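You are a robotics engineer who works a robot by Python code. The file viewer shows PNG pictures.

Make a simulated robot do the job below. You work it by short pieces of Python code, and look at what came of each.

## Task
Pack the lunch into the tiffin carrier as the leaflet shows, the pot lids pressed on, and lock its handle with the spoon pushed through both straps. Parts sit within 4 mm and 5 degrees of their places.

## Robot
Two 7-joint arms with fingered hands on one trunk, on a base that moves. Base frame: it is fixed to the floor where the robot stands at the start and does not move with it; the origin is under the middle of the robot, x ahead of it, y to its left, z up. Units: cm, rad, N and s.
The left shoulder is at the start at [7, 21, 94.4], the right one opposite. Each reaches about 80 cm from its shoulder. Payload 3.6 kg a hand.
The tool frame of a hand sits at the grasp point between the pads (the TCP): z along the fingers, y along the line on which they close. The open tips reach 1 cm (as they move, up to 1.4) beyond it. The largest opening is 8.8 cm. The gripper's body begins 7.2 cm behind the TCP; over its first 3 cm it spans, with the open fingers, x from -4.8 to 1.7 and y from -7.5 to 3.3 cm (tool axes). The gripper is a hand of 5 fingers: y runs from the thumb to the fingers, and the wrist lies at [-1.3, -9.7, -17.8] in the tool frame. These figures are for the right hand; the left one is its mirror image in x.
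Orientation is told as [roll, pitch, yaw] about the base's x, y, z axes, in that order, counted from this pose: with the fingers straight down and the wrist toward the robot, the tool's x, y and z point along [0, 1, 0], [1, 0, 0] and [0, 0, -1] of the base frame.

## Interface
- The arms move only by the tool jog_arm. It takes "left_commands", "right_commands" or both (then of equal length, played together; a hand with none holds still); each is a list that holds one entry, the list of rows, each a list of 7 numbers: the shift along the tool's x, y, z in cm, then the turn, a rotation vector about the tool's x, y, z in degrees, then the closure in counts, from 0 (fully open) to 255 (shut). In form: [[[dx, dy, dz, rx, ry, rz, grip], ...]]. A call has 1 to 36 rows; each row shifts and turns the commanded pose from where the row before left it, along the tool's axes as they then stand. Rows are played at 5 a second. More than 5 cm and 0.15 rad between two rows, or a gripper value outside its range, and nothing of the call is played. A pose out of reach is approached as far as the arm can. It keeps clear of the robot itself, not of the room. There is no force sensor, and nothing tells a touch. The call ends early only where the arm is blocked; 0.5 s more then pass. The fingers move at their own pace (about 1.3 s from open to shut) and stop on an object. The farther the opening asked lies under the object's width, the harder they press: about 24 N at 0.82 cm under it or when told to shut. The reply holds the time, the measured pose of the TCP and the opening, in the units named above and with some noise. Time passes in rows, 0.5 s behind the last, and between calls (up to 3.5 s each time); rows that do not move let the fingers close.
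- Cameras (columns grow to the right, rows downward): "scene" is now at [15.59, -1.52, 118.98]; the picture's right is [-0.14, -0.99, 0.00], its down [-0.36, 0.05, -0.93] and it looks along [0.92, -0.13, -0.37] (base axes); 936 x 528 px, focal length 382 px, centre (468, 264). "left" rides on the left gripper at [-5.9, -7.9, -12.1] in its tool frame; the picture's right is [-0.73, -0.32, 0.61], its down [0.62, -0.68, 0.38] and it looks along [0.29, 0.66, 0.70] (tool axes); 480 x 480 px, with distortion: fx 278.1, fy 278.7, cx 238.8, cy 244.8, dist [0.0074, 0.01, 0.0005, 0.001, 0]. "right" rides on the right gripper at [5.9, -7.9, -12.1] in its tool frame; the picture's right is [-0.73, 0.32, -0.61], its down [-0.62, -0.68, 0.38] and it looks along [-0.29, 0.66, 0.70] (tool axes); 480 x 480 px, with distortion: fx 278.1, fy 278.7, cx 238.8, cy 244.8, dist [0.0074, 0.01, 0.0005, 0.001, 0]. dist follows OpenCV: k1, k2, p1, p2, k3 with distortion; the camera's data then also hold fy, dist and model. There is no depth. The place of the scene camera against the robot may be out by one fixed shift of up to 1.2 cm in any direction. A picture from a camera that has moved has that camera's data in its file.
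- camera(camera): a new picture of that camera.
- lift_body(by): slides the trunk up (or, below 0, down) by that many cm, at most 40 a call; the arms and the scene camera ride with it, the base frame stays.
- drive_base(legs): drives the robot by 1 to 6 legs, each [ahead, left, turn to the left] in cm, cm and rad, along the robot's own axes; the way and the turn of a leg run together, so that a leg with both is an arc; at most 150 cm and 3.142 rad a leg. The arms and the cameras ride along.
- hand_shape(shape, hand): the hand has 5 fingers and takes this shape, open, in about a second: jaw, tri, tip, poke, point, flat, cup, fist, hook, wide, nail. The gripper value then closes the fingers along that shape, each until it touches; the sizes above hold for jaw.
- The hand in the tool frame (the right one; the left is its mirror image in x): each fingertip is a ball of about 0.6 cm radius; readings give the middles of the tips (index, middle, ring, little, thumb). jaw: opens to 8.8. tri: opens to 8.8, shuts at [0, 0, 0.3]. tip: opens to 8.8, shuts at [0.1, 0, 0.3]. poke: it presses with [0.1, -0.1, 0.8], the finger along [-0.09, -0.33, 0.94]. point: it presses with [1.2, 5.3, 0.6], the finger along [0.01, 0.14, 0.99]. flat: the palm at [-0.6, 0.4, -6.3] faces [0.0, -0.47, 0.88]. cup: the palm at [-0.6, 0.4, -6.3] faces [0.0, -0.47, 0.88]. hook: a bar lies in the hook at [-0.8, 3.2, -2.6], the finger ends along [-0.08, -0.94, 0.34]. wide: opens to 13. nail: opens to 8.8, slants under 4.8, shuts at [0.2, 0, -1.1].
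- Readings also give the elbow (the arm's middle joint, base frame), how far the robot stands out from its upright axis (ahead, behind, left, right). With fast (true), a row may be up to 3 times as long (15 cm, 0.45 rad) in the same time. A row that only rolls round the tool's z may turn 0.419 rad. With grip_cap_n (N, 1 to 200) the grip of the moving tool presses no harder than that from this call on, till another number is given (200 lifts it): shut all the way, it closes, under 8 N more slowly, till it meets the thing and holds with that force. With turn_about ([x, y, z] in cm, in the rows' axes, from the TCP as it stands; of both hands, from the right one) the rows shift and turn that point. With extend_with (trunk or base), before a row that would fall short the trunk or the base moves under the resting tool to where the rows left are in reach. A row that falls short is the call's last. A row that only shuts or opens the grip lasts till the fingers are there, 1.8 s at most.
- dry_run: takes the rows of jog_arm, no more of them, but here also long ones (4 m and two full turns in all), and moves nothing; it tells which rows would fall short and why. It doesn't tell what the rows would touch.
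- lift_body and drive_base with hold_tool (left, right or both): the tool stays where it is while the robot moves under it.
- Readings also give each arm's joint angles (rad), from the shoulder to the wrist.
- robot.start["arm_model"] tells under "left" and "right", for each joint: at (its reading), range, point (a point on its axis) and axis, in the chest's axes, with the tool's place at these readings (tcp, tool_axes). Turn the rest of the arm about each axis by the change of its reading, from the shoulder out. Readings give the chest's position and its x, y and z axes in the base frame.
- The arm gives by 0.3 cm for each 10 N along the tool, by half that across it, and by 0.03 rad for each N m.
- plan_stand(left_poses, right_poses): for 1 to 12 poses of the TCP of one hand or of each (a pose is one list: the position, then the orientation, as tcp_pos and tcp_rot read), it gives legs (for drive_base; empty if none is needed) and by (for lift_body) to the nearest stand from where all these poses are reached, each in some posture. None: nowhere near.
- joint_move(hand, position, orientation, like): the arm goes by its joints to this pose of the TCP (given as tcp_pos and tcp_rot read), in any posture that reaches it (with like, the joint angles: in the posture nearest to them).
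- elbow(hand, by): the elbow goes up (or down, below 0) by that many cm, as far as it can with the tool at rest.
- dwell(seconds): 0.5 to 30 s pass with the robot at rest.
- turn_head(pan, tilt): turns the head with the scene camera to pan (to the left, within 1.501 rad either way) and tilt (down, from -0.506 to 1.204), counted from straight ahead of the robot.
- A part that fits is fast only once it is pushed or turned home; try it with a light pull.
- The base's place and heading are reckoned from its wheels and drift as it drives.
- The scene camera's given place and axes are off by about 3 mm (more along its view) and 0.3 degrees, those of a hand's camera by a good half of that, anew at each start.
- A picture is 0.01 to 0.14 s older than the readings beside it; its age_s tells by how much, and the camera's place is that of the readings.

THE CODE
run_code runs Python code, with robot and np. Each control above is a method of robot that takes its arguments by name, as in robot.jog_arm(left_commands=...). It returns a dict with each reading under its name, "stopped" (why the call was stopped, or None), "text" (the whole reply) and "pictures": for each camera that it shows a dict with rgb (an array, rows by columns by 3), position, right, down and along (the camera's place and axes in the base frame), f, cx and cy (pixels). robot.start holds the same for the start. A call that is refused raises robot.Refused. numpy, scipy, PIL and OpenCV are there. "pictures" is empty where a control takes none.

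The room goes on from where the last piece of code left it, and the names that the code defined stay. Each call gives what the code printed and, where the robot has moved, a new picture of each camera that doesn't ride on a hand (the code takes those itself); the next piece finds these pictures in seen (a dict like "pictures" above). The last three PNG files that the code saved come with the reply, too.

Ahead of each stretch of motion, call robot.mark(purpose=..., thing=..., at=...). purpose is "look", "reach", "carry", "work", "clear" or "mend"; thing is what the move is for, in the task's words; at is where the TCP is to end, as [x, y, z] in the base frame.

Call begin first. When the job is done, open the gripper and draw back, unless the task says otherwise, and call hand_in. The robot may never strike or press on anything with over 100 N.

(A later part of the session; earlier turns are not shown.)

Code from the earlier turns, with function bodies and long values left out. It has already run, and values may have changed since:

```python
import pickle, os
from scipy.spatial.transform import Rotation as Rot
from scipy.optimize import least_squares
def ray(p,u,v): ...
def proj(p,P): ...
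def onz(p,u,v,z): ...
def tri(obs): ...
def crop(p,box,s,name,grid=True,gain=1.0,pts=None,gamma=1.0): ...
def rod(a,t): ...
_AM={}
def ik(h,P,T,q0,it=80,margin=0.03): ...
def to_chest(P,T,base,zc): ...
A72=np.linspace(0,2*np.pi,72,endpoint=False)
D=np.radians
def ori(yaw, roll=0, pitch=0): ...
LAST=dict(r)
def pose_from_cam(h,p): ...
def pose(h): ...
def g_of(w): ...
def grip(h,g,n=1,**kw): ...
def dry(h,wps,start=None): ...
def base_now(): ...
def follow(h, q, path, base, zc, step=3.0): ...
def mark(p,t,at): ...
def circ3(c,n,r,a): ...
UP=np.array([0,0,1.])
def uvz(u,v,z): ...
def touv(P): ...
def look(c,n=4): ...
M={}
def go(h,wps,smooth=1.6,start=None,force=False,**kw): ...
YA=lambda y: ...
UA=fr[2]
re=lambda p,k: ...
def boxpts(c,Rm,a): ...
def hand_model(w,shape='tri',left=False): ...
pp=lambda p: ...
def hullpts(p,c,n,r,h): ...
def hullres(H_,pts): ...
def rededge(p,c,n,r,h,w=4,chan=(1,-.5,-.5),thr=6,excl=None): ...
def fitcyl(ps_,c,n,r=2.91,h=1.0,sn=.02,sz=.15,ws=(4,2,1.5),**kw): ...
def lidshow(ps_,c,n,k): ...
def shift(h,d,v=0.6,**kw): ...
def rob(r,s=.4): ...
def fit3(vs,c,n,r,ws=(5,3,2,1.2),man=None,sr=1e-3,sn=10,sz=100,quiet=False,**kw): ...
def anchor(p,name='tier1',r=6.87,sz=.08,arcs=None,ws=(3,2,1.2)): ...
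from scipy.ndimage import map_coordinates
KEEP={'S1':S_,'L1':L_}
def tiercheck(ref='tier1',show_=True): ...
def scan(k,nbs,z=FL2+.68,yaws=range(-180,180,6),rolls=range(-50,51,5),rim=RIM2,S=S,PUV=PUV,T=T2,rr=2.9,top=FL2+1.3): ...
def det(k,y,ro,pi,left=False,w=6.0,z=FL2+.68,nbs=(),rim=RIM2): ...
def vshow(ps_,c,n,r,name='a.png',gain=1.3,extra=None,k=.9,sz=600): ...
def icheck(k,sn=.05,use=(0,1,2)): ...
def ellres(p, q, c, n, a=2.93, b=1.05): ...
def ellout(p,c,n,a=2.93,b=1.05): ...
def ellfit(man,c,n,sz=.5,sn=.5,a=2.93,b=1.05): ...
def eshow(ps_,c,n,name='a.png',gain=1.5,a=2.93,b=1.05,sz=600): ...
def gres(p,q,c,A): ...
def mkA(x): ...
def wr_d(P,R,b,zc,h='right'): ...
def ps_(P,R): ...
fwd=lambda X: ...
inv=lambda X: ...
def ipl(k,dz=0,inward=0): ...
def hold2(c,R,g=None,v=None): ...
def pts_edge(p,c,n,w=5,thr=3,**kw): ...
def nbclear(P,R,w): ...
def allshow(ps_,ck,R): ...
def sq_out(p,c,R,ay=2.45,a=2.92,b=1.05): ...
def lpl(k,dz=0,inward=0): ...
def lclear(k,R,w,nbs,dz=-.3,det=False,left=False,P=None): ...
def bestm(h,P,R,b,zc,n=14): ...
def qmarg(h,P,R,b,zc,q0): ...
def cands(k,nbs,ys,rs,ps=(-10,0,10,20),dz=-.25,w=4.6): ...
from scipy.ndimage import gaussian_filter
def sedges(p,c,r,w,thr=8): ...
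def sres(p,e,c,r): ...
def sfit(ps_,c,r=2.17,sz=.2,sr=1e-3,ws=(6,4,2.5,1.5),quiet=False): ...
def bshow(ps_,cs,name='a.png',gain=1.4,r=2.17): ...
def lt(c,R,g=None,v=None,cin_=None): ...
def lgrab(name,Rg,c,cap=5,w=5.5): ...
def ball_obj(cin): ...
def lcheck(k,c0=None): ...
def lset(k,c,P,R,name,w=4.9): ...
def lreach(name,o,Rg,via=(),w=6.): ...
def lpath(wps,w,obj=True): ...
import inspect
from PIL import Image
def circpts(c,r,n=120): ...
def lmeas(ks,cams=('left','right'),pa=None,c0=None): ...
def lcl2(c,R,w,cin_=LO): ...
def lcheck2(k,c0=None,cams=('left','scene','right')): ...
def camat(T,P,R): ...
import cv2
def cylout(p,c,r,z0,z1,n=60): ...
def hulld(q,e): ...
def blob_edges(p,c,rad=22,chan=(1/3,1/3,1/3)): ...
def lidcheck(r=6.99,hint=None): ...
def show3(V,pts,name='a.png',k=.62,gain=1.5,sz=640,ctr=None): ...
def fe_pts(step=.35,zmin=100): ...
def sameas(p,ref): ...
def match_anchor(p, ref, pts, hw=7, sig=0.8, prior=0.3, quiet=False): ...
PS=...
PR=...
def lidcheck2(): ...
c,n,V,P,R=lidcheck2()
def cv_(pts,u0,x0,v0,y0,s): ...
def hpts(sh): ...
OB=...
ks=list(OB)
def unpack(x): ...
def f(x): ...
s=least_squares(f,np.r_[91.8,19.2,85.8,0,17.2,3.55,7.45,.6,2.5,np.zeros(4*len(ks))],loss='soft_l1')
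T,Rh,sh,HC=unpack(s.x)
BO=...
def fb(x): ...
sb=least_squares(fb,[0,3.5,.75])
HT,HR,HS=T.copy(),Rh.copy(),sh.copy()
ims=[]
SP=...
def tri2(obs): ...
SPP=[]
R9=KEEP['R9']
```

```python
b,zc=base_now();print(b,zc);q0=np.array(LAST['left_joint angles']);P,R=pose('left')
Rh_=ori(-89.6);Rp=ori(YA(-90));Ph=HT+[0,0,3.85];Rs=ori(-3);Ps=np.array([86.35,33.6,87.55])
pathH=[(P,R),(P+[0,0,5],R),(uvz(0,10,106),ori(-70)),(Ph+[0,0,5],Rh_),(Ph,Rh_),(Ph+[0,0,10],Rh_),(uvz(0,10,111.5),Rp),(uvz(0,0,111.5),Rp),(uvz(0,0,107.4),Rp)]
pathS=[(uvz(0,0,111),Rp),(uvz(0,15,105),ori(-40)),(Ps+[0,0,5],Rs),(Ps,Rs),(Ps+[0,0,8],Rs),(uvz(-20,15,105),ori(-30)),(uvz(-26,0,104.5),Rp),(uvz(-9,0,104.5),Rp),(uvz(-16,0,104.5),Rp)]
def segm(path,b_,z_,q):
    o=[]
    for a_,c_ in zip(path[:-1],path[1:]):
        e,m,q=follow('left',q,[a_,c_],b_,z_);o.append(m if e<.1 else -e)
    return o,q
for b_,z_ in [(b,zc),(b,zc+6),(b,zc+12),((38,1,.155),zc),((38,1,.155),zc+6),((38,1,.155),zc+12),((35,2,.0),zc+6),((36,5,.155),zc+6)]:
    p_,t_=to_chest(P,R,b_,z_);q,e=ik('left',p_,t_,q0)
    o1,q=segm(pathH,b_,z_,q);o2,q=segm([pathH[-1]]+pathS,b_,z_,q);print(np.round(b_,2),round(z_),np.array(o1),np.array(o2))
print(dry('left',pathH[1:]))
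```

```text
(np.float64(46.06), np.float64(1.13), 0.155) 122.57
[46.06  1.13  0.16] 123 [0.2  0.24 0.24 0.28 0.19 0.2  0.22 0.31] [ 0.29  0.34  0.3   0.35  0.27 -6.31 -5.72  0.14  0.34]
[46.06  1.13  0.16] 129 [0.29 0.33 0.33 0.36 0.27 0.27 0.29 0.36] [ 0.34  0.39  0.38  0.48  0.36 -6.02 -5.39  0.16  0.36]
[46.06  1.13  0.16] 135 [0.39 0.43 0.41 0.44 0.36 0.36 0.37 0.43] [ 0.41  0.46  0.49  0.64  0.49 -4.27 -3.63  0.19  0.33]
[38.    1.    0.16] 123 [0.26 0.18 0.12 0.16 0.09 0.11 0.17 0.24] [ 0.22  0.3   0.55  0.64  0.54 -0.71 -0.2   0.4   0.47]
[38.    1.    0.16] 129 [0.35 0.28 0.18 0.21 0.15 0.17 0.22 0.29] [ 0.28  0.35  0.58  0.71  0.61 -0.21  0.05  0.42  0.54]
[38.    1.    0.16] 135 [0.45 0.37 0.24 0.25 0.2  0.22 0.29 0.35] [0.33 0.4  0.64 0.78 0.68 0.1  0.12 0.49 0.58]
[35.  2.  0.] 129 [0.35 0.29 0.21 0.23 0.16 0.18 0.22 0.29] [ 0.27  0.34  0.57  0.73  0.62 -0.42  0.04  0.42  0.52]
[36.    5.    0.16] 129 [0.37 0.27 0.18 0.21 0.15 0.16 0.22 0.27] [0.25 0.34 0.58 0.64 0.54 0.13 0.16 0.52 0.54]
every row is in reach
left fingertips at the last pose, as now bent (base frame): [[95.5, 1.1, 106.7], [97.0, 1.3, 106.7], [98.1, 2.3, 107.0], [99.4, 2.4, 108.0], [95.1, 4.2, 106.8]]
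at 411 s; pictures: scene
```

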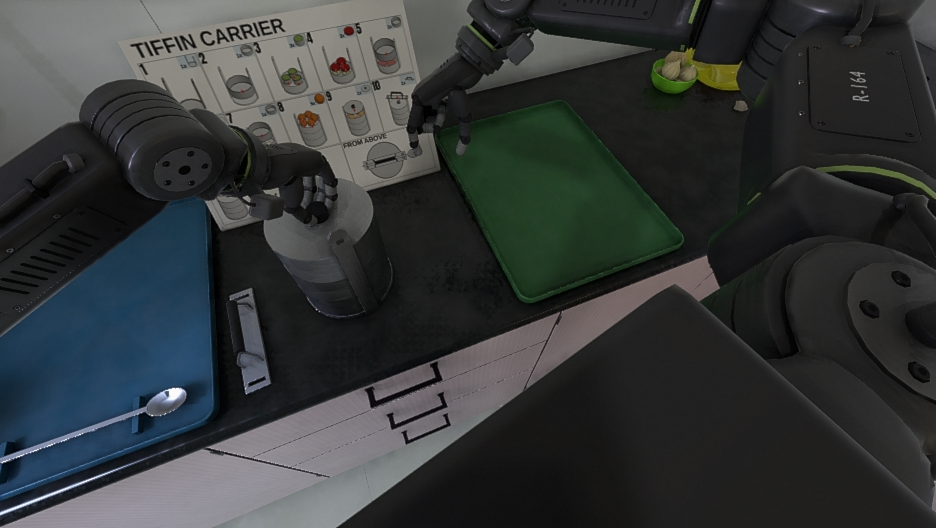

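```python
mark('clear','lid',P+[0,0,5])
grip('left',g_of(3.8))
Pg=HT+HR@[0,0,3.87]-Rh_@np.array([.25,0,0])
w=[(P+[0,0,4.2],R,None,2),(uvz(-.3,7,107.5),ori(-58),None,4)]
go('left',w,start=(P,R))
mark('reach','handle',Pg)
go('left',[(uvz(-.2,15,102),ori(-78),None,4.5),(Pg+[0,0,4],Rh_,None,3)])
L_=look('left',6);KEEP['L12']=L_
def hsegs(sh=None,side=True):
    H=hpts(HS if sh is None else sh);E=[]
    for loop in (['FR','FL','NL','NR'],['f1','f2','f3','f4'],['n1','n2','n3','n4']):
        E+=[(np.array(H[a],float),np.array(H[b_],float)) for a,b_ in zip(loop,loop[1:]+loop[:1])]
    return E
def segpts(E,step=.4):return np.vstack([np.linspace(a,b_,max(2,int(np.linalg.norm(a-b_)/step)+1)) for a,b_ in E])
crop(L_,(100,100,480,480),3,'a.png',gain=1.6,pts=proj(L_,HT+segpts(hsegs())@HR.T))
S_=look('scene',6);R_=look('right',6)
Sa=match_anchor(S_,KEEP['S9'],PS);Ra=match_anchor(sameas(R_,KEEP['R9']),KEEP['R9'],PR)
c3,n3,_=fit3([(p,dict(mode='abs')) for p in (Sa,Ra)],M['lidon'],UP,7.02,ws=(3,2,1.2));print(touv(c3))
show3((Sa,Ra),np.vstack([circ3(c3,n3,7.02,A72[::3]),fe_pts(.6,102)]),'b.png',k=.58,sz=800,gain=1.1)
```

```text
w 3.6 [[-0.4, 2.24, 0.27], [0.92, 2.55, 0.25], [2.27, 2.39, -0.01], [3.47, 2.71, -0.98], [0.09, -1.79, 0.11]] None
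rows 6 err [-0.01  0.12 -0.48] [-0.05 -0.27 -0.03]
left t 415.1 P [ 93.72   9.27 107.02] rpy [  0.21  -0.18 -58.03] w 3.84 q [1.349, 0.592, -1.223, 1.873, 1.408, -1.185, 0.065] stop None
rows 8 err [ 0.1  -0.11  0.06] [-0.16  0.31 -0.09]
left t 417.2 P [91.74 18.98 93.82] rpy [ -0.31  -0.16 -89.69] w 3.84 q [1.058, 0.744, -1.197, 1.649, 1.731, -1.216, -0.979] stop None
match [ 0.28  0.   -0.41] res 0.24
match [ 0.08 -0.01 -0.01] res 0.27
c [ 95.59   2.21 101.81] tilt [0.86 0.59] r 7.020 med 0.27 [104, 94]
[ -0.06  -0.17 101.81]
at 417 s; pictures: scene, a.png, b.png
```

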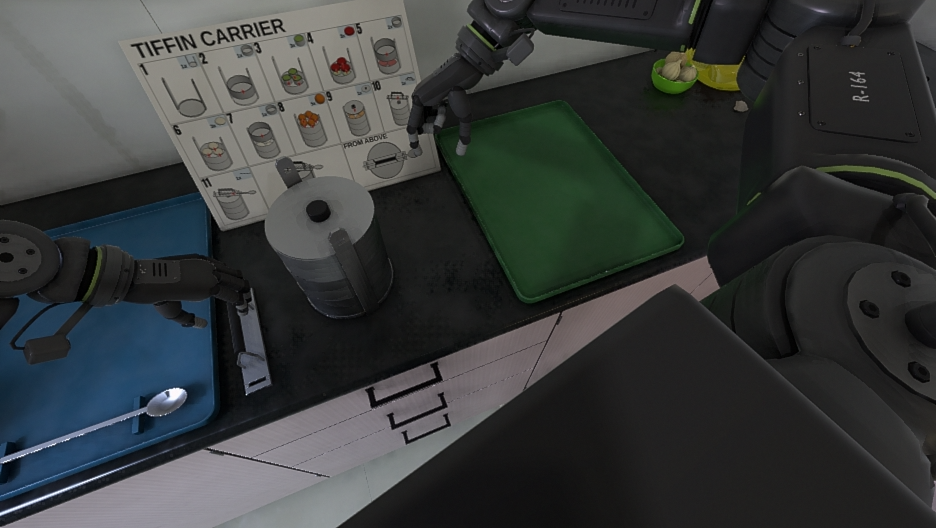

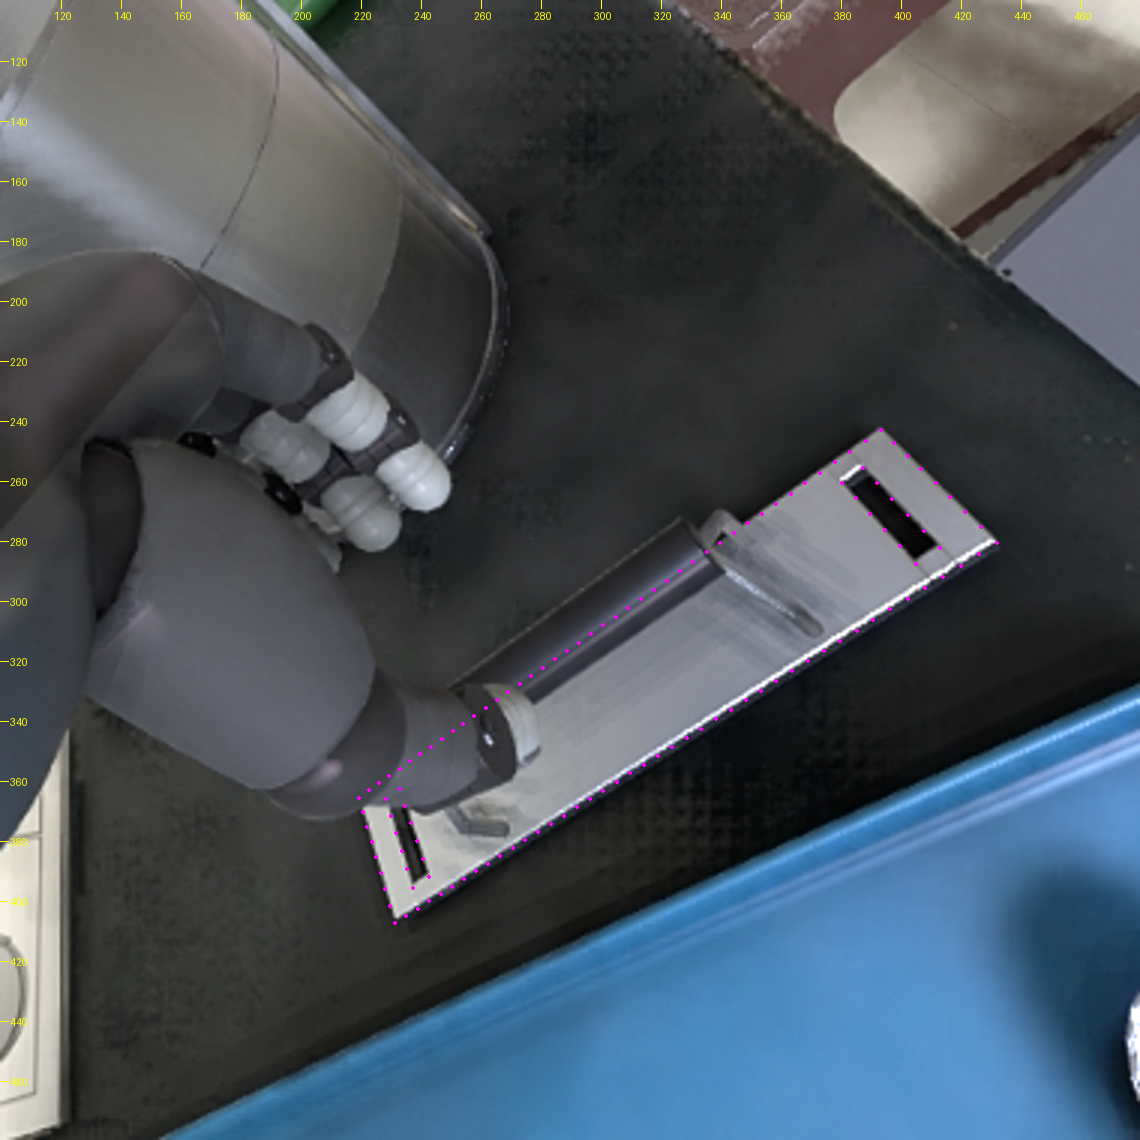

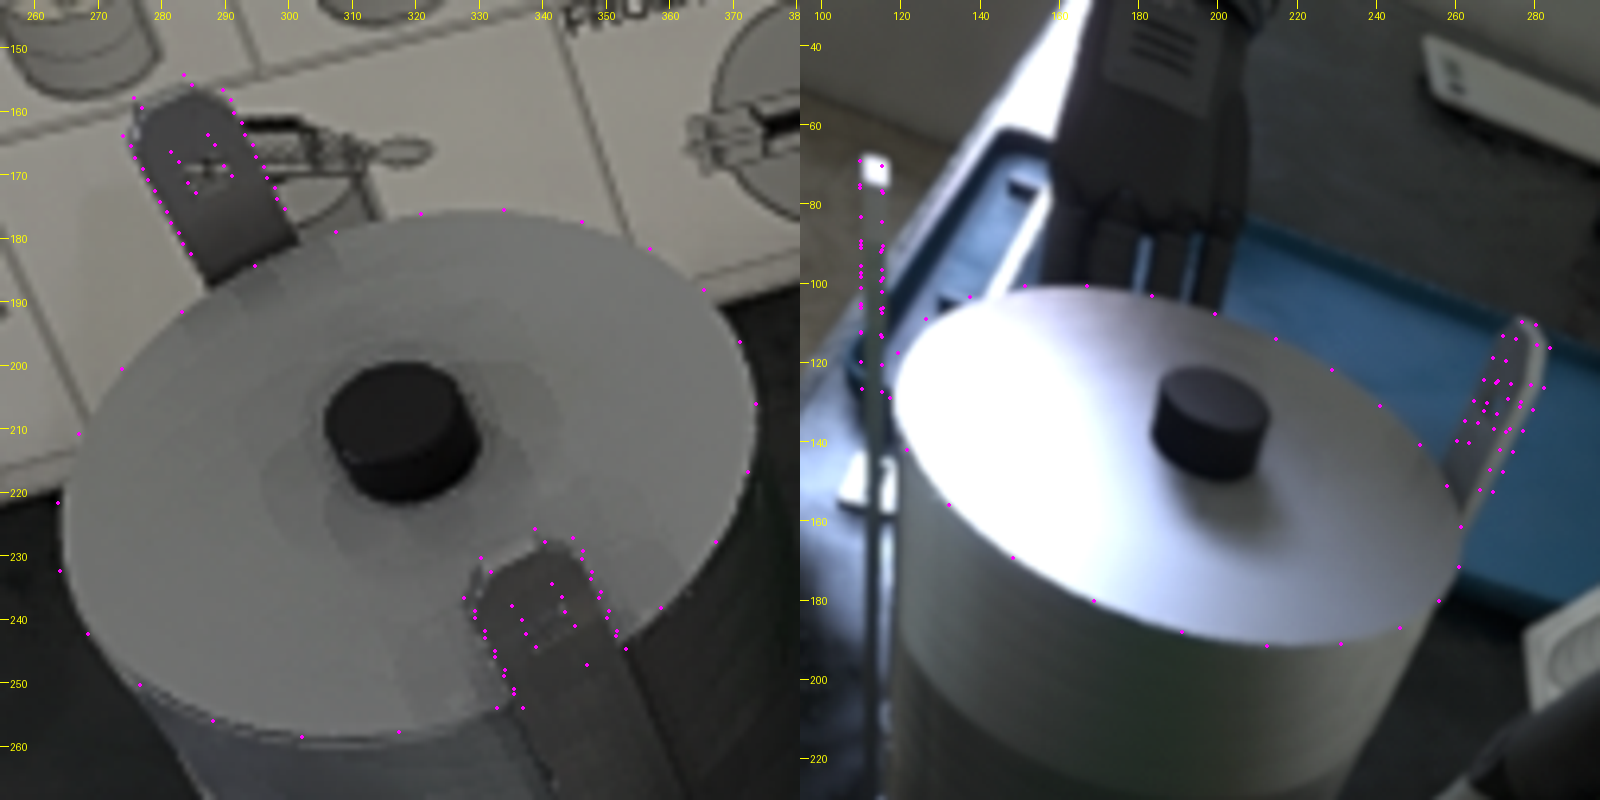

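```python
crop(S_,(255,200,385,290),9,'a.png',gain=2.0)
crop(R_,(105,110,275,230),7,'b.png',gain=1.3)
crop(L_,(0,0,240,200),5,'c.png',gain=1.6)
for nm,p in (('S',Sa),('Sraw',S_),('R',Ra)):
    c_,n_,_=fit3([(p,dict(mode='abs'))],M['lidon'],UP,7.0,sn=1e-4,sz=.02,ws=(3,2,1.2),quiet=True);print(nm,touv(c_))
```

```text
S [ -0.07  -0.19 101.78]
Sraw [  0.03  -0.22 101.78]
R [  0.05  -0.09 101.77]
at 417 s; pictures: a.png, b.png, c.png
```

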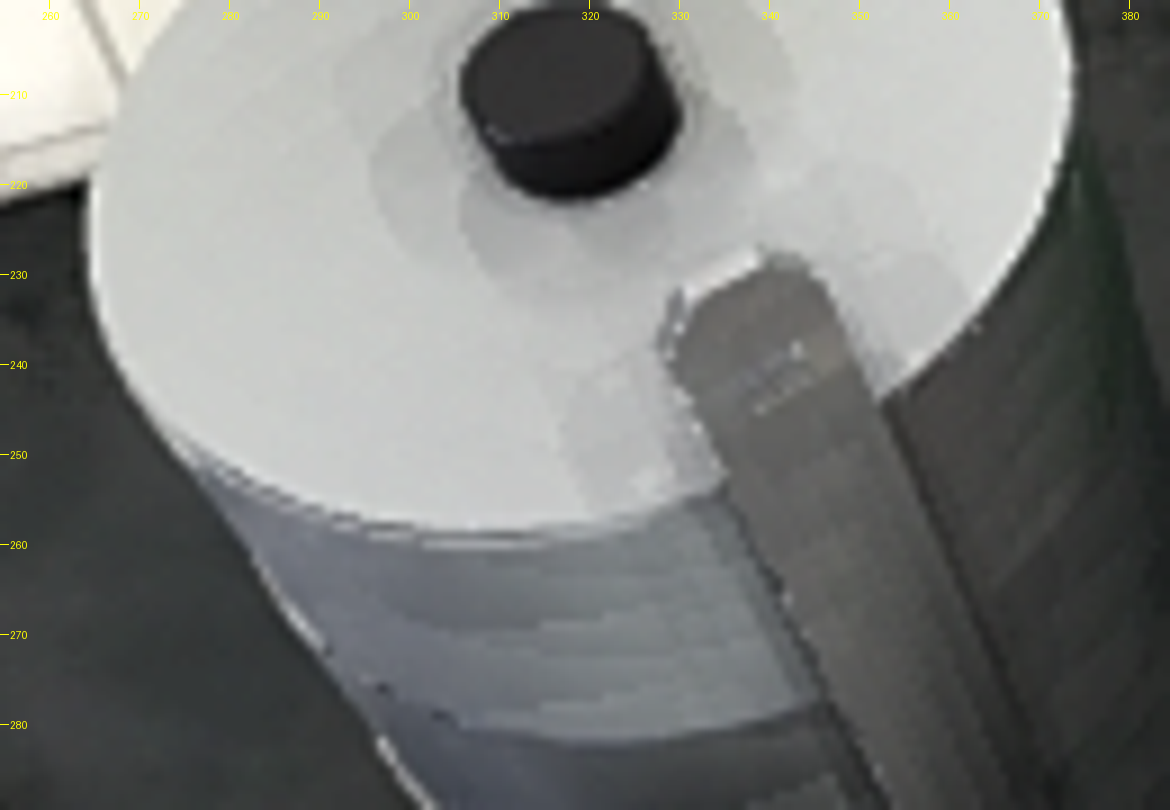

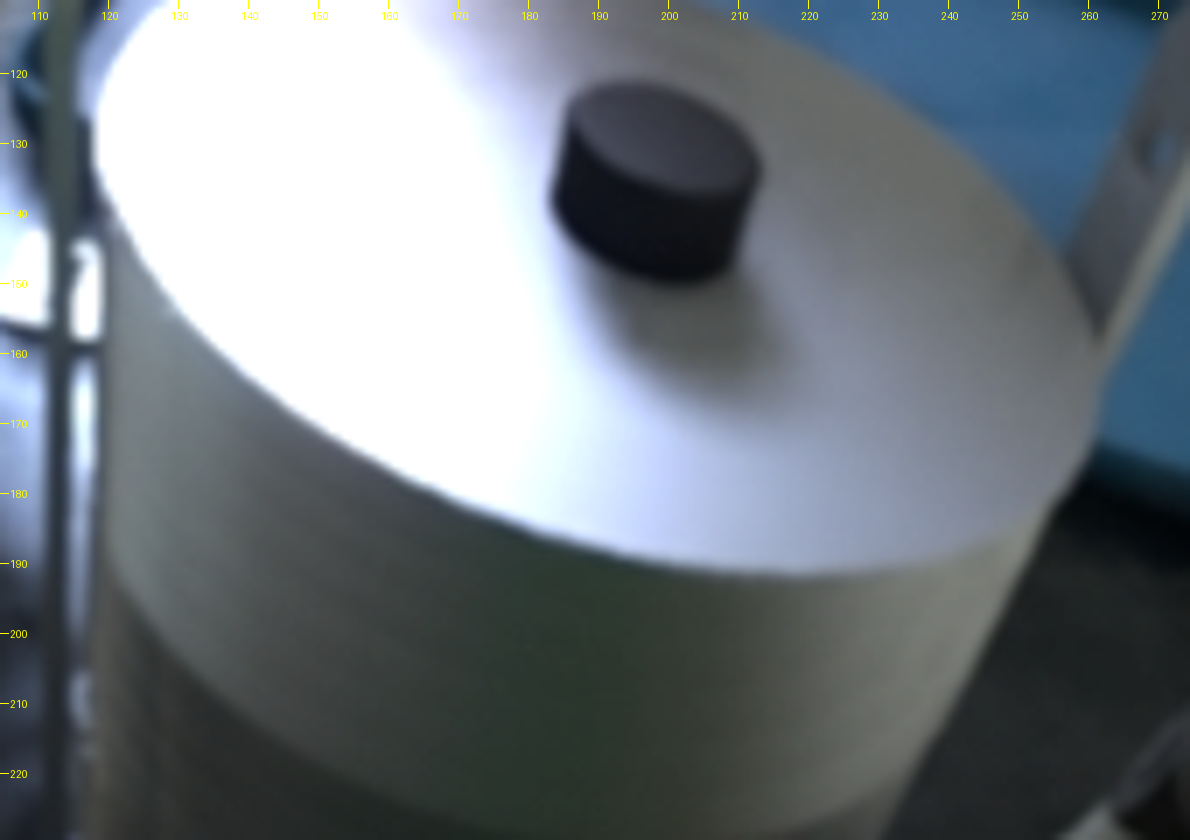

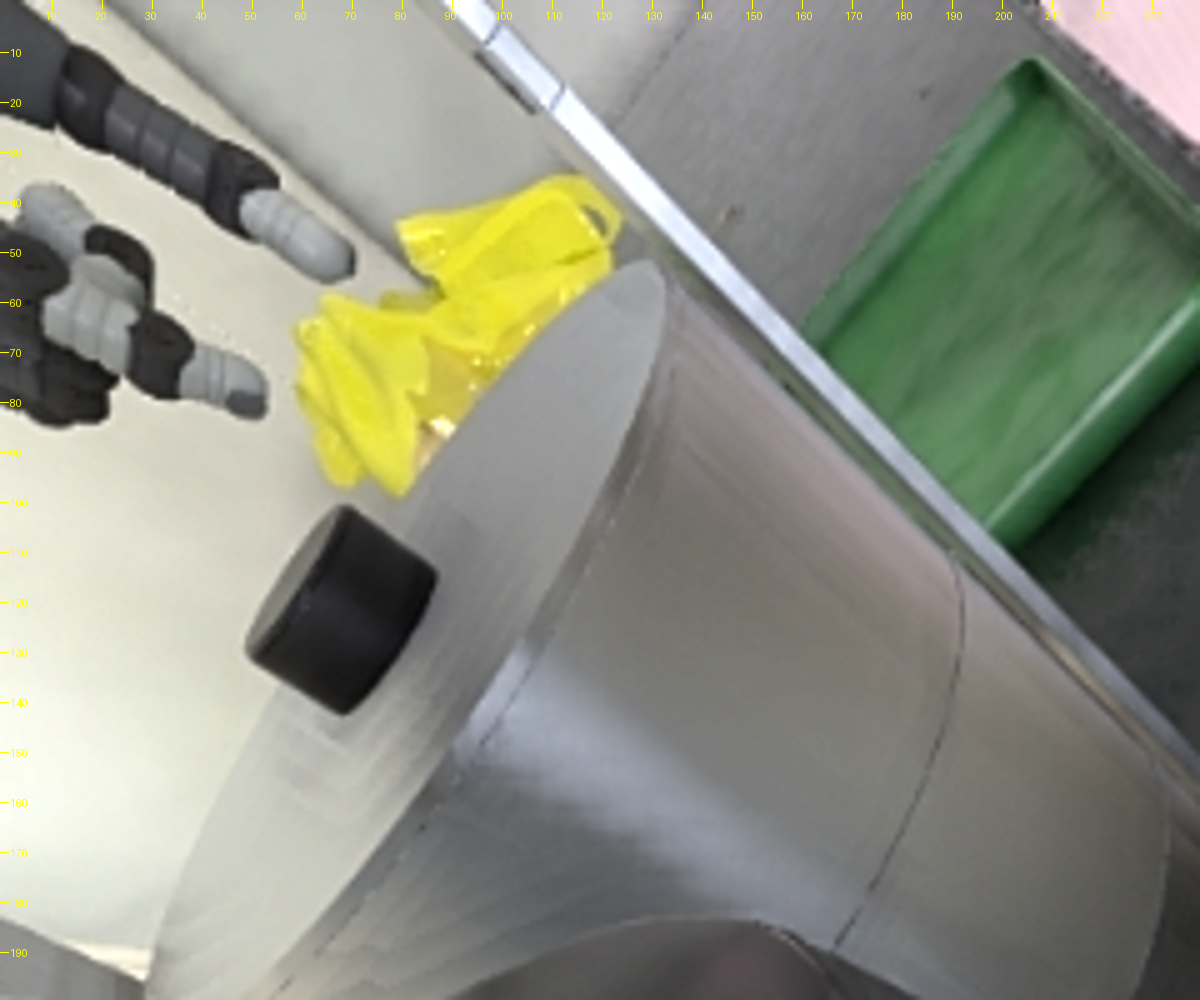

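```python
ML=np.zeros((480,480),np.uint8);cv2.fillPoly(ML,[np.array([(0,205),(150,178),(215,203),(255,255),(265,290),(285,325),(282,358),(240,376),(200,377),(128,337),(100,390),(0,480)])],1)
def edge_pts(p,T,Rm,E,w,mask=None,step=.25,thr=4,sig=.6,trim=.12):
    g=gaussian_filter(p['rgb'].astype(float).mean(2),sig);h,wd=g.shape;k=int(round(w*10));s=np.arange(-k-5,k+6)*.1;out=[]
    for j,(a,b_) in enumerate(E):
        l=np.linalg.norm(b_-a);n_=max(2,int(l/step));tt=np.linspace(trim/l,1-trim/l,n_);X=a+tt[:,None]*(b_-a)
        q=proj(p,T+X@Rm.T);t=proj(p,T+(X+(b_-a)/l*.01)@Rm.T)-q;t/=np.linalg.norm(t,axis=1)[:,None];nn=np.c_[t[:,1],-t[:,0]]
        for ti,qi,ni in zip(tt,q,nn):
            if not(5<qi[0]<wd-5 and 5<qi[1]<h-5) or (mask is not None and mask[int(qi[1]),int(qi[0])]):continue
            xy=qi+s[:,None]*ni;v=map_coordinates(g,[xy[:,1],xy[:,0]],order=3,mode='nearest',prefilter=False)
            sc=abs(v[10:]-v[:-10]);i=np.argmax(sc)
            if 0<i<len(sc)-1 and sc[i]>thr:out.append((j,ti,*(qi+s[5+i]*ni),*ni))
    return np.array(out).reshape(-1,6)
def eres(p,T,Rm,E,O):
    A_=np.array([e[0] for e in E])[O[:,0].astype(int)];B_=np.array([e[1] for e in E])[O[:,0].astype(int)]
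    return np.sum((proj(p,T+(A_+O[:,1:2]*(B_-A_))@Rm.T)-O[:,2:4])*O[:,4:6],1)
def mfit(vs,T,Rm,ws=(4,2.5,1.5),sp=(1,1,1),sa=(.1,.1,.1),quiet=False):
    # vs: (picture, segments, mask); priors sp (world) and sa (object axes)
    x=np.zeros(6);sg=np.r_[sp,sa]
    po=lambda x:(T+x[:3],Rm@Rot.from_rotvec(x[3:]).as_matrix())
    for w in ws:
        O=[edge_pts(p,*po(x),E,w,m) for p,E,m in vs]
        def f(x):return np.concatenate([rob(eres(p,*po(x),E,o),.4 if w<2.6 else 1.) for (p,E,m),o in zip(vs,O) if len(o)]+[x/sg])
        s=least_squares(f,x,x_scale=np.minimum(sg,[1,1,1,.1,.1,.1]));x=s.x
    if not quiet:print('mfit d',x[:3],np.degrees(x[3:]),[len(o) for o in O],'med %.2f'%np.median(abs(np.concatenate([eres(p,*po(x),E,o) for (p,E,m),o in zip(vs,O) if len(o)]))))
    return po(x)
T,Rm=mfit([(L_,hsegs(),ML)],HT,HR,sp=(1,1,.15),sa=(1e-3,1e-3,.1));print(T)
O=edge_pts(L_,T,Rm,hsegs(),1.8,ML);e=eres(L_,T,Rm,hsegs(),O)
print([(j,int((O[:,0]==j).sum()),round(float(np.median(e[O[:,0]==j])),2)) for j in range(12) if (O[:,0]==j).any()])
crop(L_,(350,230,450,320),11,'a.png',gain=1.6,pts=proj(L_,T+segpts(hsegs(),.25)@Rm.T))
```

```text
mfit d [-0.02 -0.05 -0.  ] [-0.    0.   -0.05] [139] med 0.08
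[91.86 19.05 85.89]
[(0, 9, 0.0), (1, 68, 0.0), (2, 13, 0.0), (3, 26, 0.3), (5, 4, -0.1), (6, 2, 0.3), (7, 5, 0.0), (8, 2, 0.5), (9, 9, -0.1), (10, 2, 0.6), (11, 9, -0.1)]
at 417 s; pictures: a.png
```

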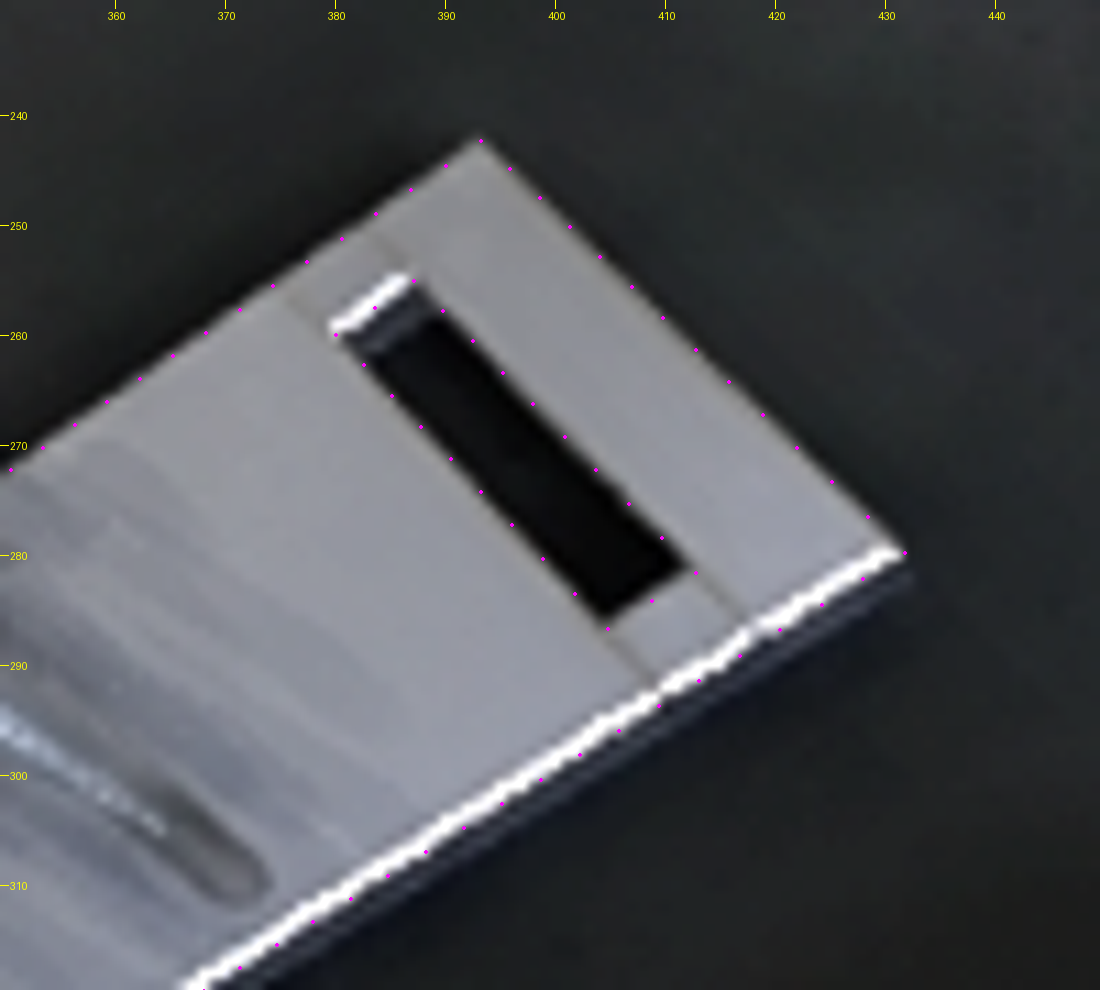

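```python
HT,HR=T,Rm
P,R=pose_from_cam('left',L_)
Rh_=rod([0,0,1],np.arctan2(HR[1,0],HR[0,0]))@ori(-90)
Pg=HT+HR@[0,0,3.87+.12]-Rh_@np.array([.3,0,0])
go('left',[(Pg+[0,0,1.2],Rh_,g_of(2.8),1.6),(Pg,Rh_,None,.7)],start=(P,R),smooth=1.2)
L_=look('left',6);P,R=pose_from_cam('left',L_)
T,Rm=mfit([(L_,hsegs(),ML)],HT,HR,ws=(6,4,2.5,1.5),sp=(1,1,.15),sa=(1e-3,1e-3,.1));e=R.T@(T+Rm@[0,0,3.87]-P);print('bar in hand',e)
if abs(e[1])<.3 and -.15<e[2]<.35:
    grip('left',255,grip_cap_n=14)
    L_=look('left',6);P,R=pose_from_cam('left',L_)
    T,Rm=mfit([(L_,hsegs(),ML)],T,Rm,ws=(6,4,2.5,1.5),sp=(1,1,.15),sa=(.03,.03,.1));e=R.T@(T+Rm@[0,0,3.87]-P);print('bar in hand',e)
Tin,Rin=R.T@(T-P),R.T@Rm;print(Tin,Rin)
crop(L_,(100,100,480,480),3,'a.png',gain=1.6,pts=proj(L_,T+segpts(hsegs())@Rm.T))
```

```text
rows 5 err [-0.08  0.16  0.06] [ 0.38  0.28 -0.01]
left t 418.7 P [91.49 19.2  89.94] rpy [ -0.28   0.38 -89.67] w 2.92 q [1.019, 0.733, -1.244, 1.606, 1.709, -1.155, -1.035] stop None
mfit d [-0.14  0.06 -0.01] [-0.    0.01  0.07] [123] med 0.10
bar in hand [0.24 0.1  0.19]
w 0.9 [[-0.52, 0.82, 0.27], [0.96, 0.82, 0.28], [2.29, 0.73, 0.07], [3.65, 0.54, -0.99], [-0.12, -1.28, 0.22]] None
mfit d [0.01 0.24 0.04] [-0.43  0.25  2.81] [137] med 0.09
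bar in hand [ 0.26 -0.18  0.18]
[ 0.26 -0.13  4.05] [[ 1.   -0.05 -0.  ]
 [-0.05 -1.   -0.01]
 [ 0.    0.01 -1.  ]]
at 421 s; pictures: scene, a.png
```

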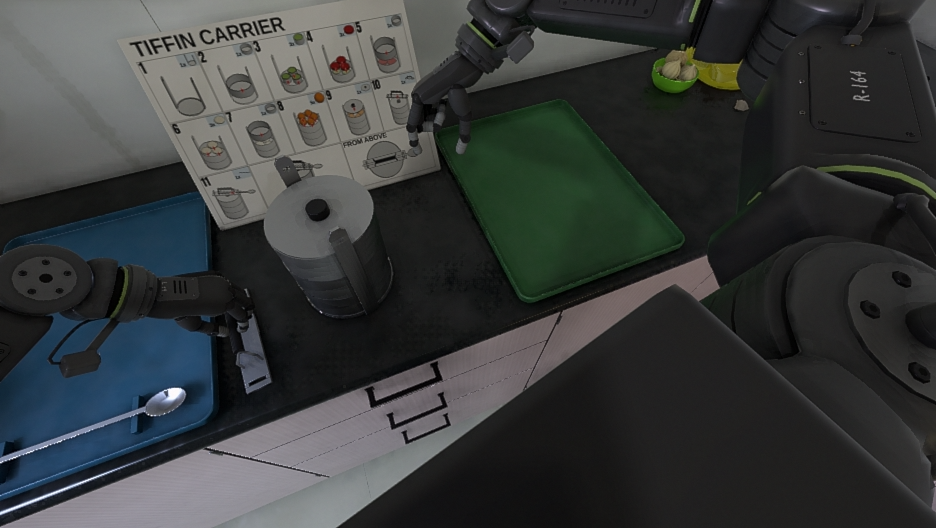

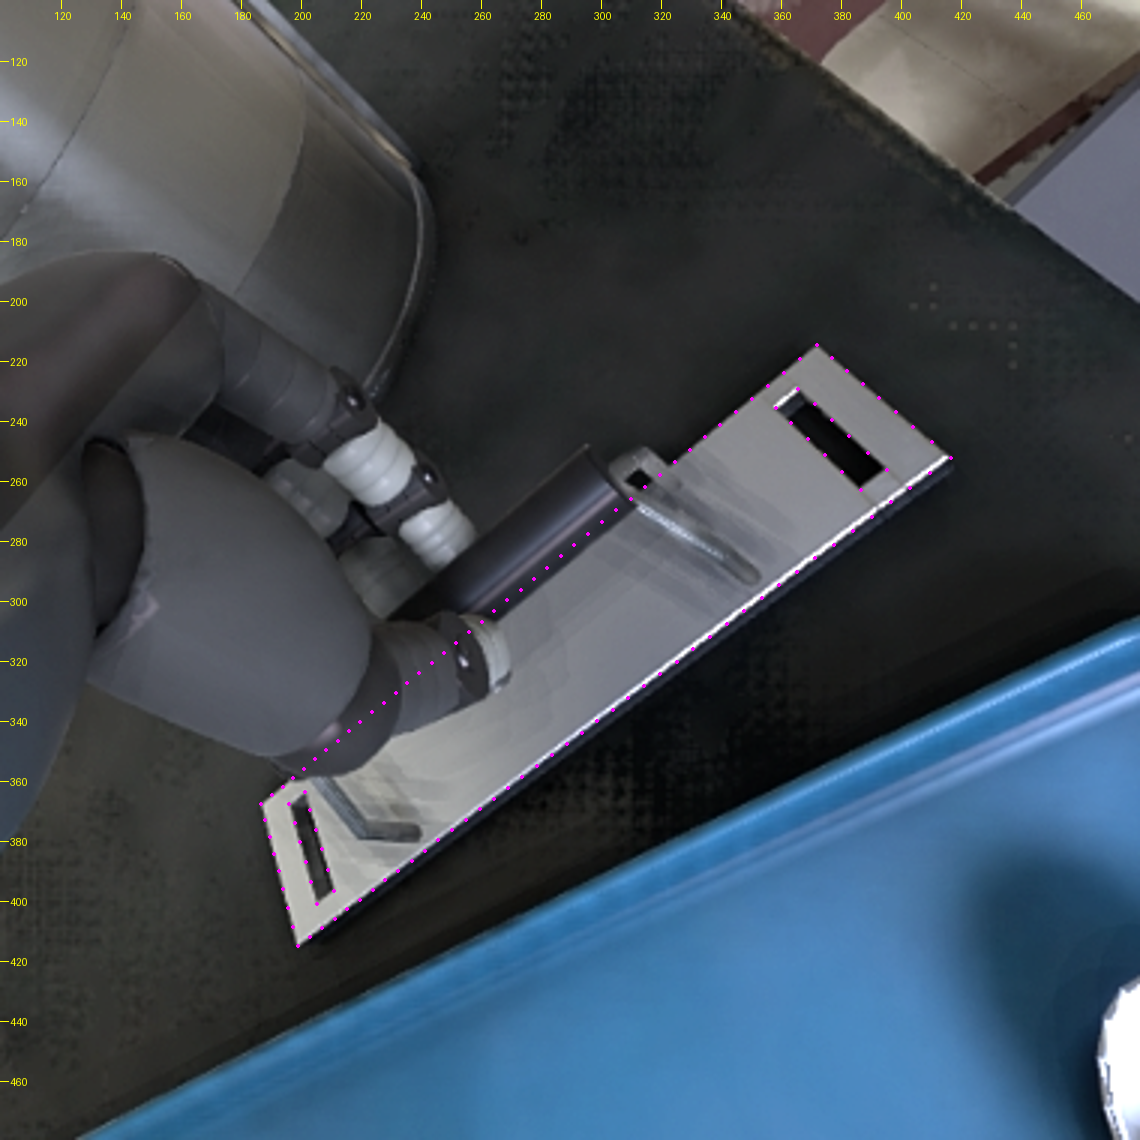

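```python
RF=rod([0,0,1],UA)
def hp(T,Rm=None,g=None,v=None):
    Rm=RF if Rm is None else Rm;R=Rm@Rin.T;return (np.array(T,float)-R@Tin,R,g,v)
mark('carry','handle',hp(uvz(0,0,103.5))[0])
go('left',[(P+[0,0,2.5],R,None,1.2)],start=(P,R),smooth=1.2)
def hcheck(ws=(5,3,1.8)):
    global Tin,Rin
    L_=look('left',6);P,R=pose_from_cam('left',L_)
    T,Rm=mfit([(L_,hsegs(),ML)],P+R@Tin,R@Rin,ws=ws,sp=(.3,.3,.3),sa=(.05,.05,.05));Tin,Rin=R.T@(T-P),R.T@Rm
    print('in hand',Tin,'uv',touv(T),'ang',np.degrees(Rot.from_matrix(RF.T@Rm).as_rotvec()));return T,Rm,L_,P,R
T,Rm,L_,P,R=hcheck()
w=[hp(uvz(0,15,99),rod([0,0,1],D(8)),None,3.5),hp(uvz(0,12,106),RF,None,3.2),hp(uvz(0,8,107.6),RF,None,2.5),hp(uvz(0,4,107.6),RF,None,1.8)]
print(dry('left',w+[hp(uvz(0,0,107.6)),hp(uvz(0,0,103.4))]))
go('left',w,start=(P,R))
T,Rm,L_,P,R=hcheck()
crop(L_,(100,100,480,480),3,'a.png',gain=1.5,pts=proj(L_,np.vstack([T+segpts(hsegs())@Rm.T,fe_pts(.3,101.8),circpts(M['lidon'],7,60)])))
```

```text
rows 4 err [ 0.01  0.06 -0.14] [-0.16  0.07 -0.03]
left t 422.0 P [91.5  19.25 92.34] rpy [ -0.33   0.22 -89.76] w 0.0 q [1.054, 0.745, -1.223, 1.641, 1.723, -1.192, -0.995] stop None
mfit d [-0.    0.06 -0.1 ] [-0.67 -1.64  0.71] [43] med 0.13
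in hand [ 0.26 -0.18  4.14] uv [ 0.1  17.49 88.19] ang [-1.36 -1.17 -9.21]
every row is in reach
left fingertips at the last pose, as now bent (base frame): [[95.0, 1.6, 107.2], [96.4, 1.9, 107.3], [97.7, 2.1, 107.6], [99.1, 2.2, 108.5], [95.3, 2.7, 107.4]]
rows 12 err [ 0.11 -0.1   0.08] [-0.15 -0.23  0.02]
left t 425.1 P [ 94.72   5.89 111.83] rpy [ -1.48   1.21 -80.55] w 0.0 q [1.646, 0.442, -1.422, 1.581, 1.915, -1.185, -0.433] stop None
mfit d [-0.01  0.16  0.16] [-0.22 -1.43 -0.27] [32] med 0.39
in hand [ 0.27 -0.35  3.99] uv [  0.11   4.02 107.83] ang [-0.41 -1.63 -0.27]
at 426 s; pictures: scene, a.png
```

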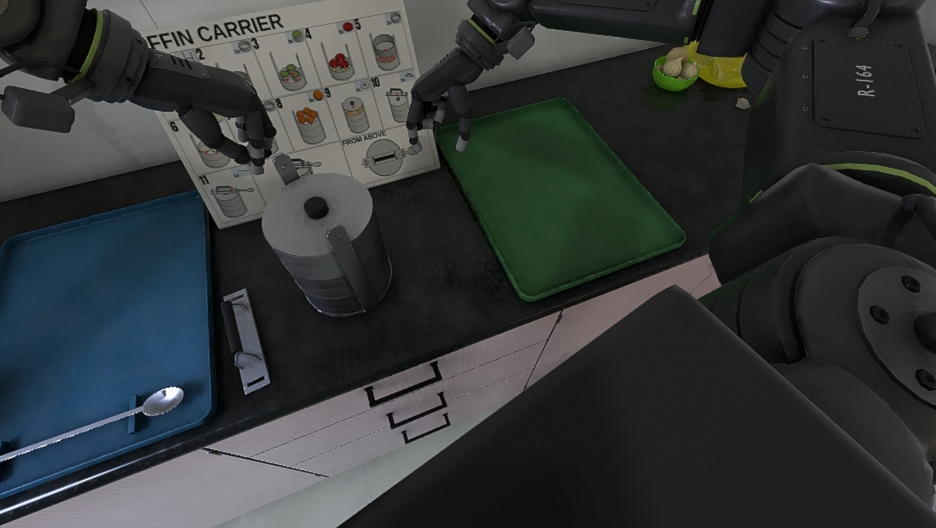

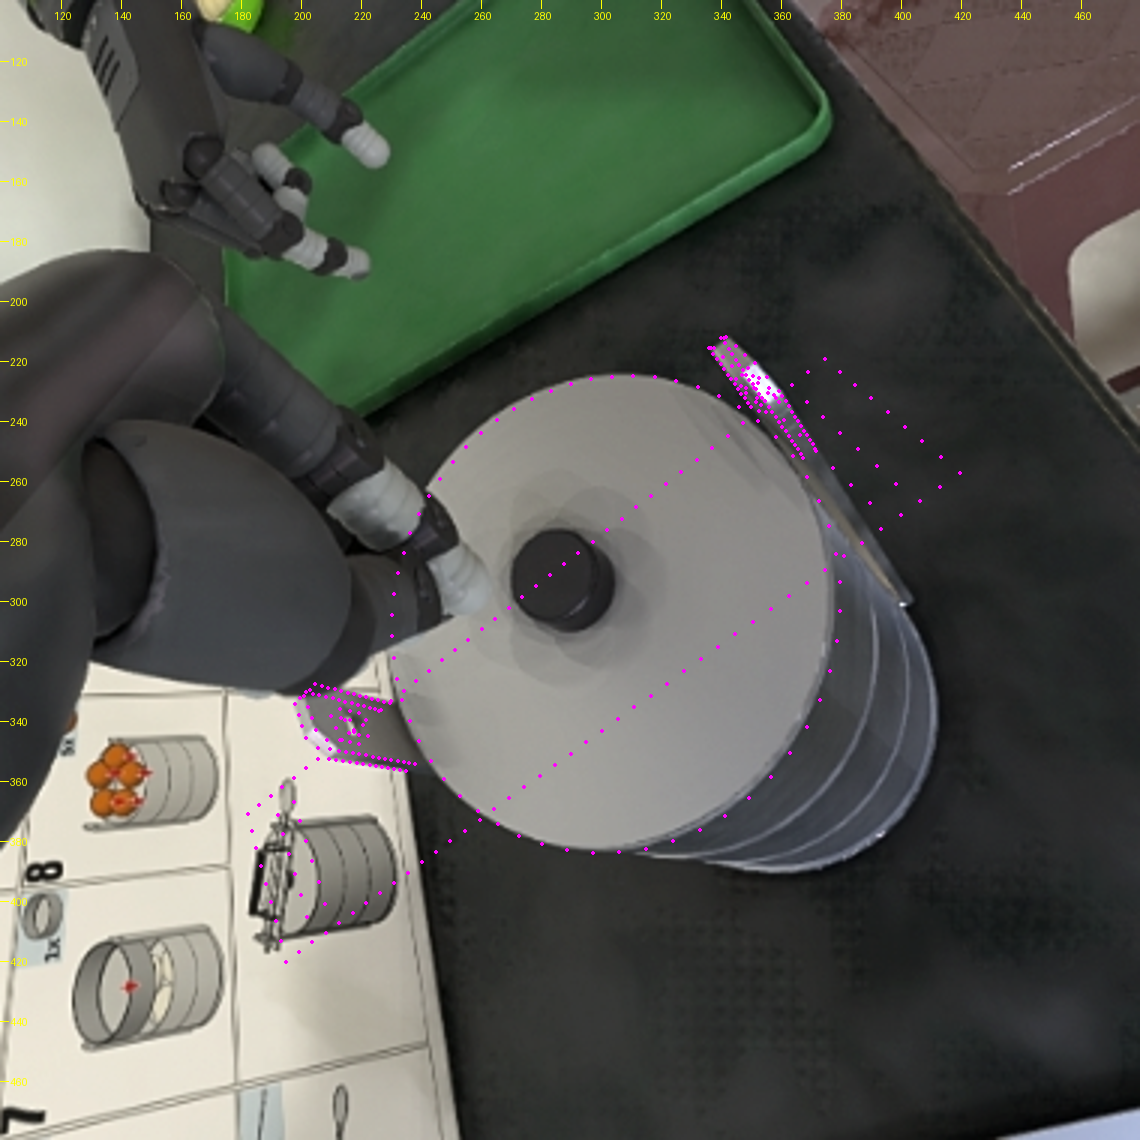

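```python
KEEP['L13']=L_
S_=look('scene',6);Sa=match_anchor(S_,KEEP['S9'],PS)
T,Rm=mfit([(Sa,hsegs(),None)],HT,HR,ws=(5,3,1.8),sp=(1,1,.05),sa=(1e-3,1e-3,.1));print(T,np.degrees(np.arctan2(Rm[1,0],Rm[0,0])))
crop(Sa,(205,275,295,405),8,'a.png',gain=1.8,pts=proj(Sa,T+segpts(hsegs())@Rm.T))
# bar height check in the close hand pictures
ims=[]
for k in ('L12','L11'):
    p=KEEP[k];p=HC.get(k,p);o_=p['position'];pts=[]
    for x_ in np.linspace(-4.5,4.5,19):
        c_=HT+HR@[x_,0,3.87];n_=np.cross(c_-o_,HR[:,0]);n_/=np.linalg.norm(n_);pts+=[c_+.65*n_,c_-.65*n_]
    crop(p,(240,250,360,370) if k=='L12' else (360,0,480,120),7,'t.png',gain=2.2,pts=proj(p,pts));ims.append(np.array(Image.open('t.png')))
os.remove('t.png');Image.fromarray(np.hstack(ims)).save('b.png')
print(np.round(hand_model(1.,'jaw',True),2)[:12])
```

```text
match [ 0.19  0.   -0.19] res 0.24
mfit d [-0.21  0.19  0.01] [ 0.   -0.01  2.72] [168] med 0.15
[91.65 19.23 85.91] 3.0563310643303843
[[-0.7   1.1   0.3   0.6 ]
 [-0.72  1.2  -0.35  0.65]
 [-0.75  1.3  -1.    0.7 ]
 [-0.75  1.3  -1.    0.7 ]
 [-0.8   1.95 -1.9   0.72]
 [-0.85  2.6  -2.8   0.75]
 [-0.85  2.6  -2.8   0.75]
 [-0.87  2.5  -3.87  0.82]
 [-0.88  2.4  -4.93  0.88]
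 [-0.9   2.3  -6.    0.95]
 [ 0.8   1.1   0.3   0.6 ]
 [ 0.8   1.38 -0.35  0.65]]
at 426 s; pictures: a.png, b.png
```

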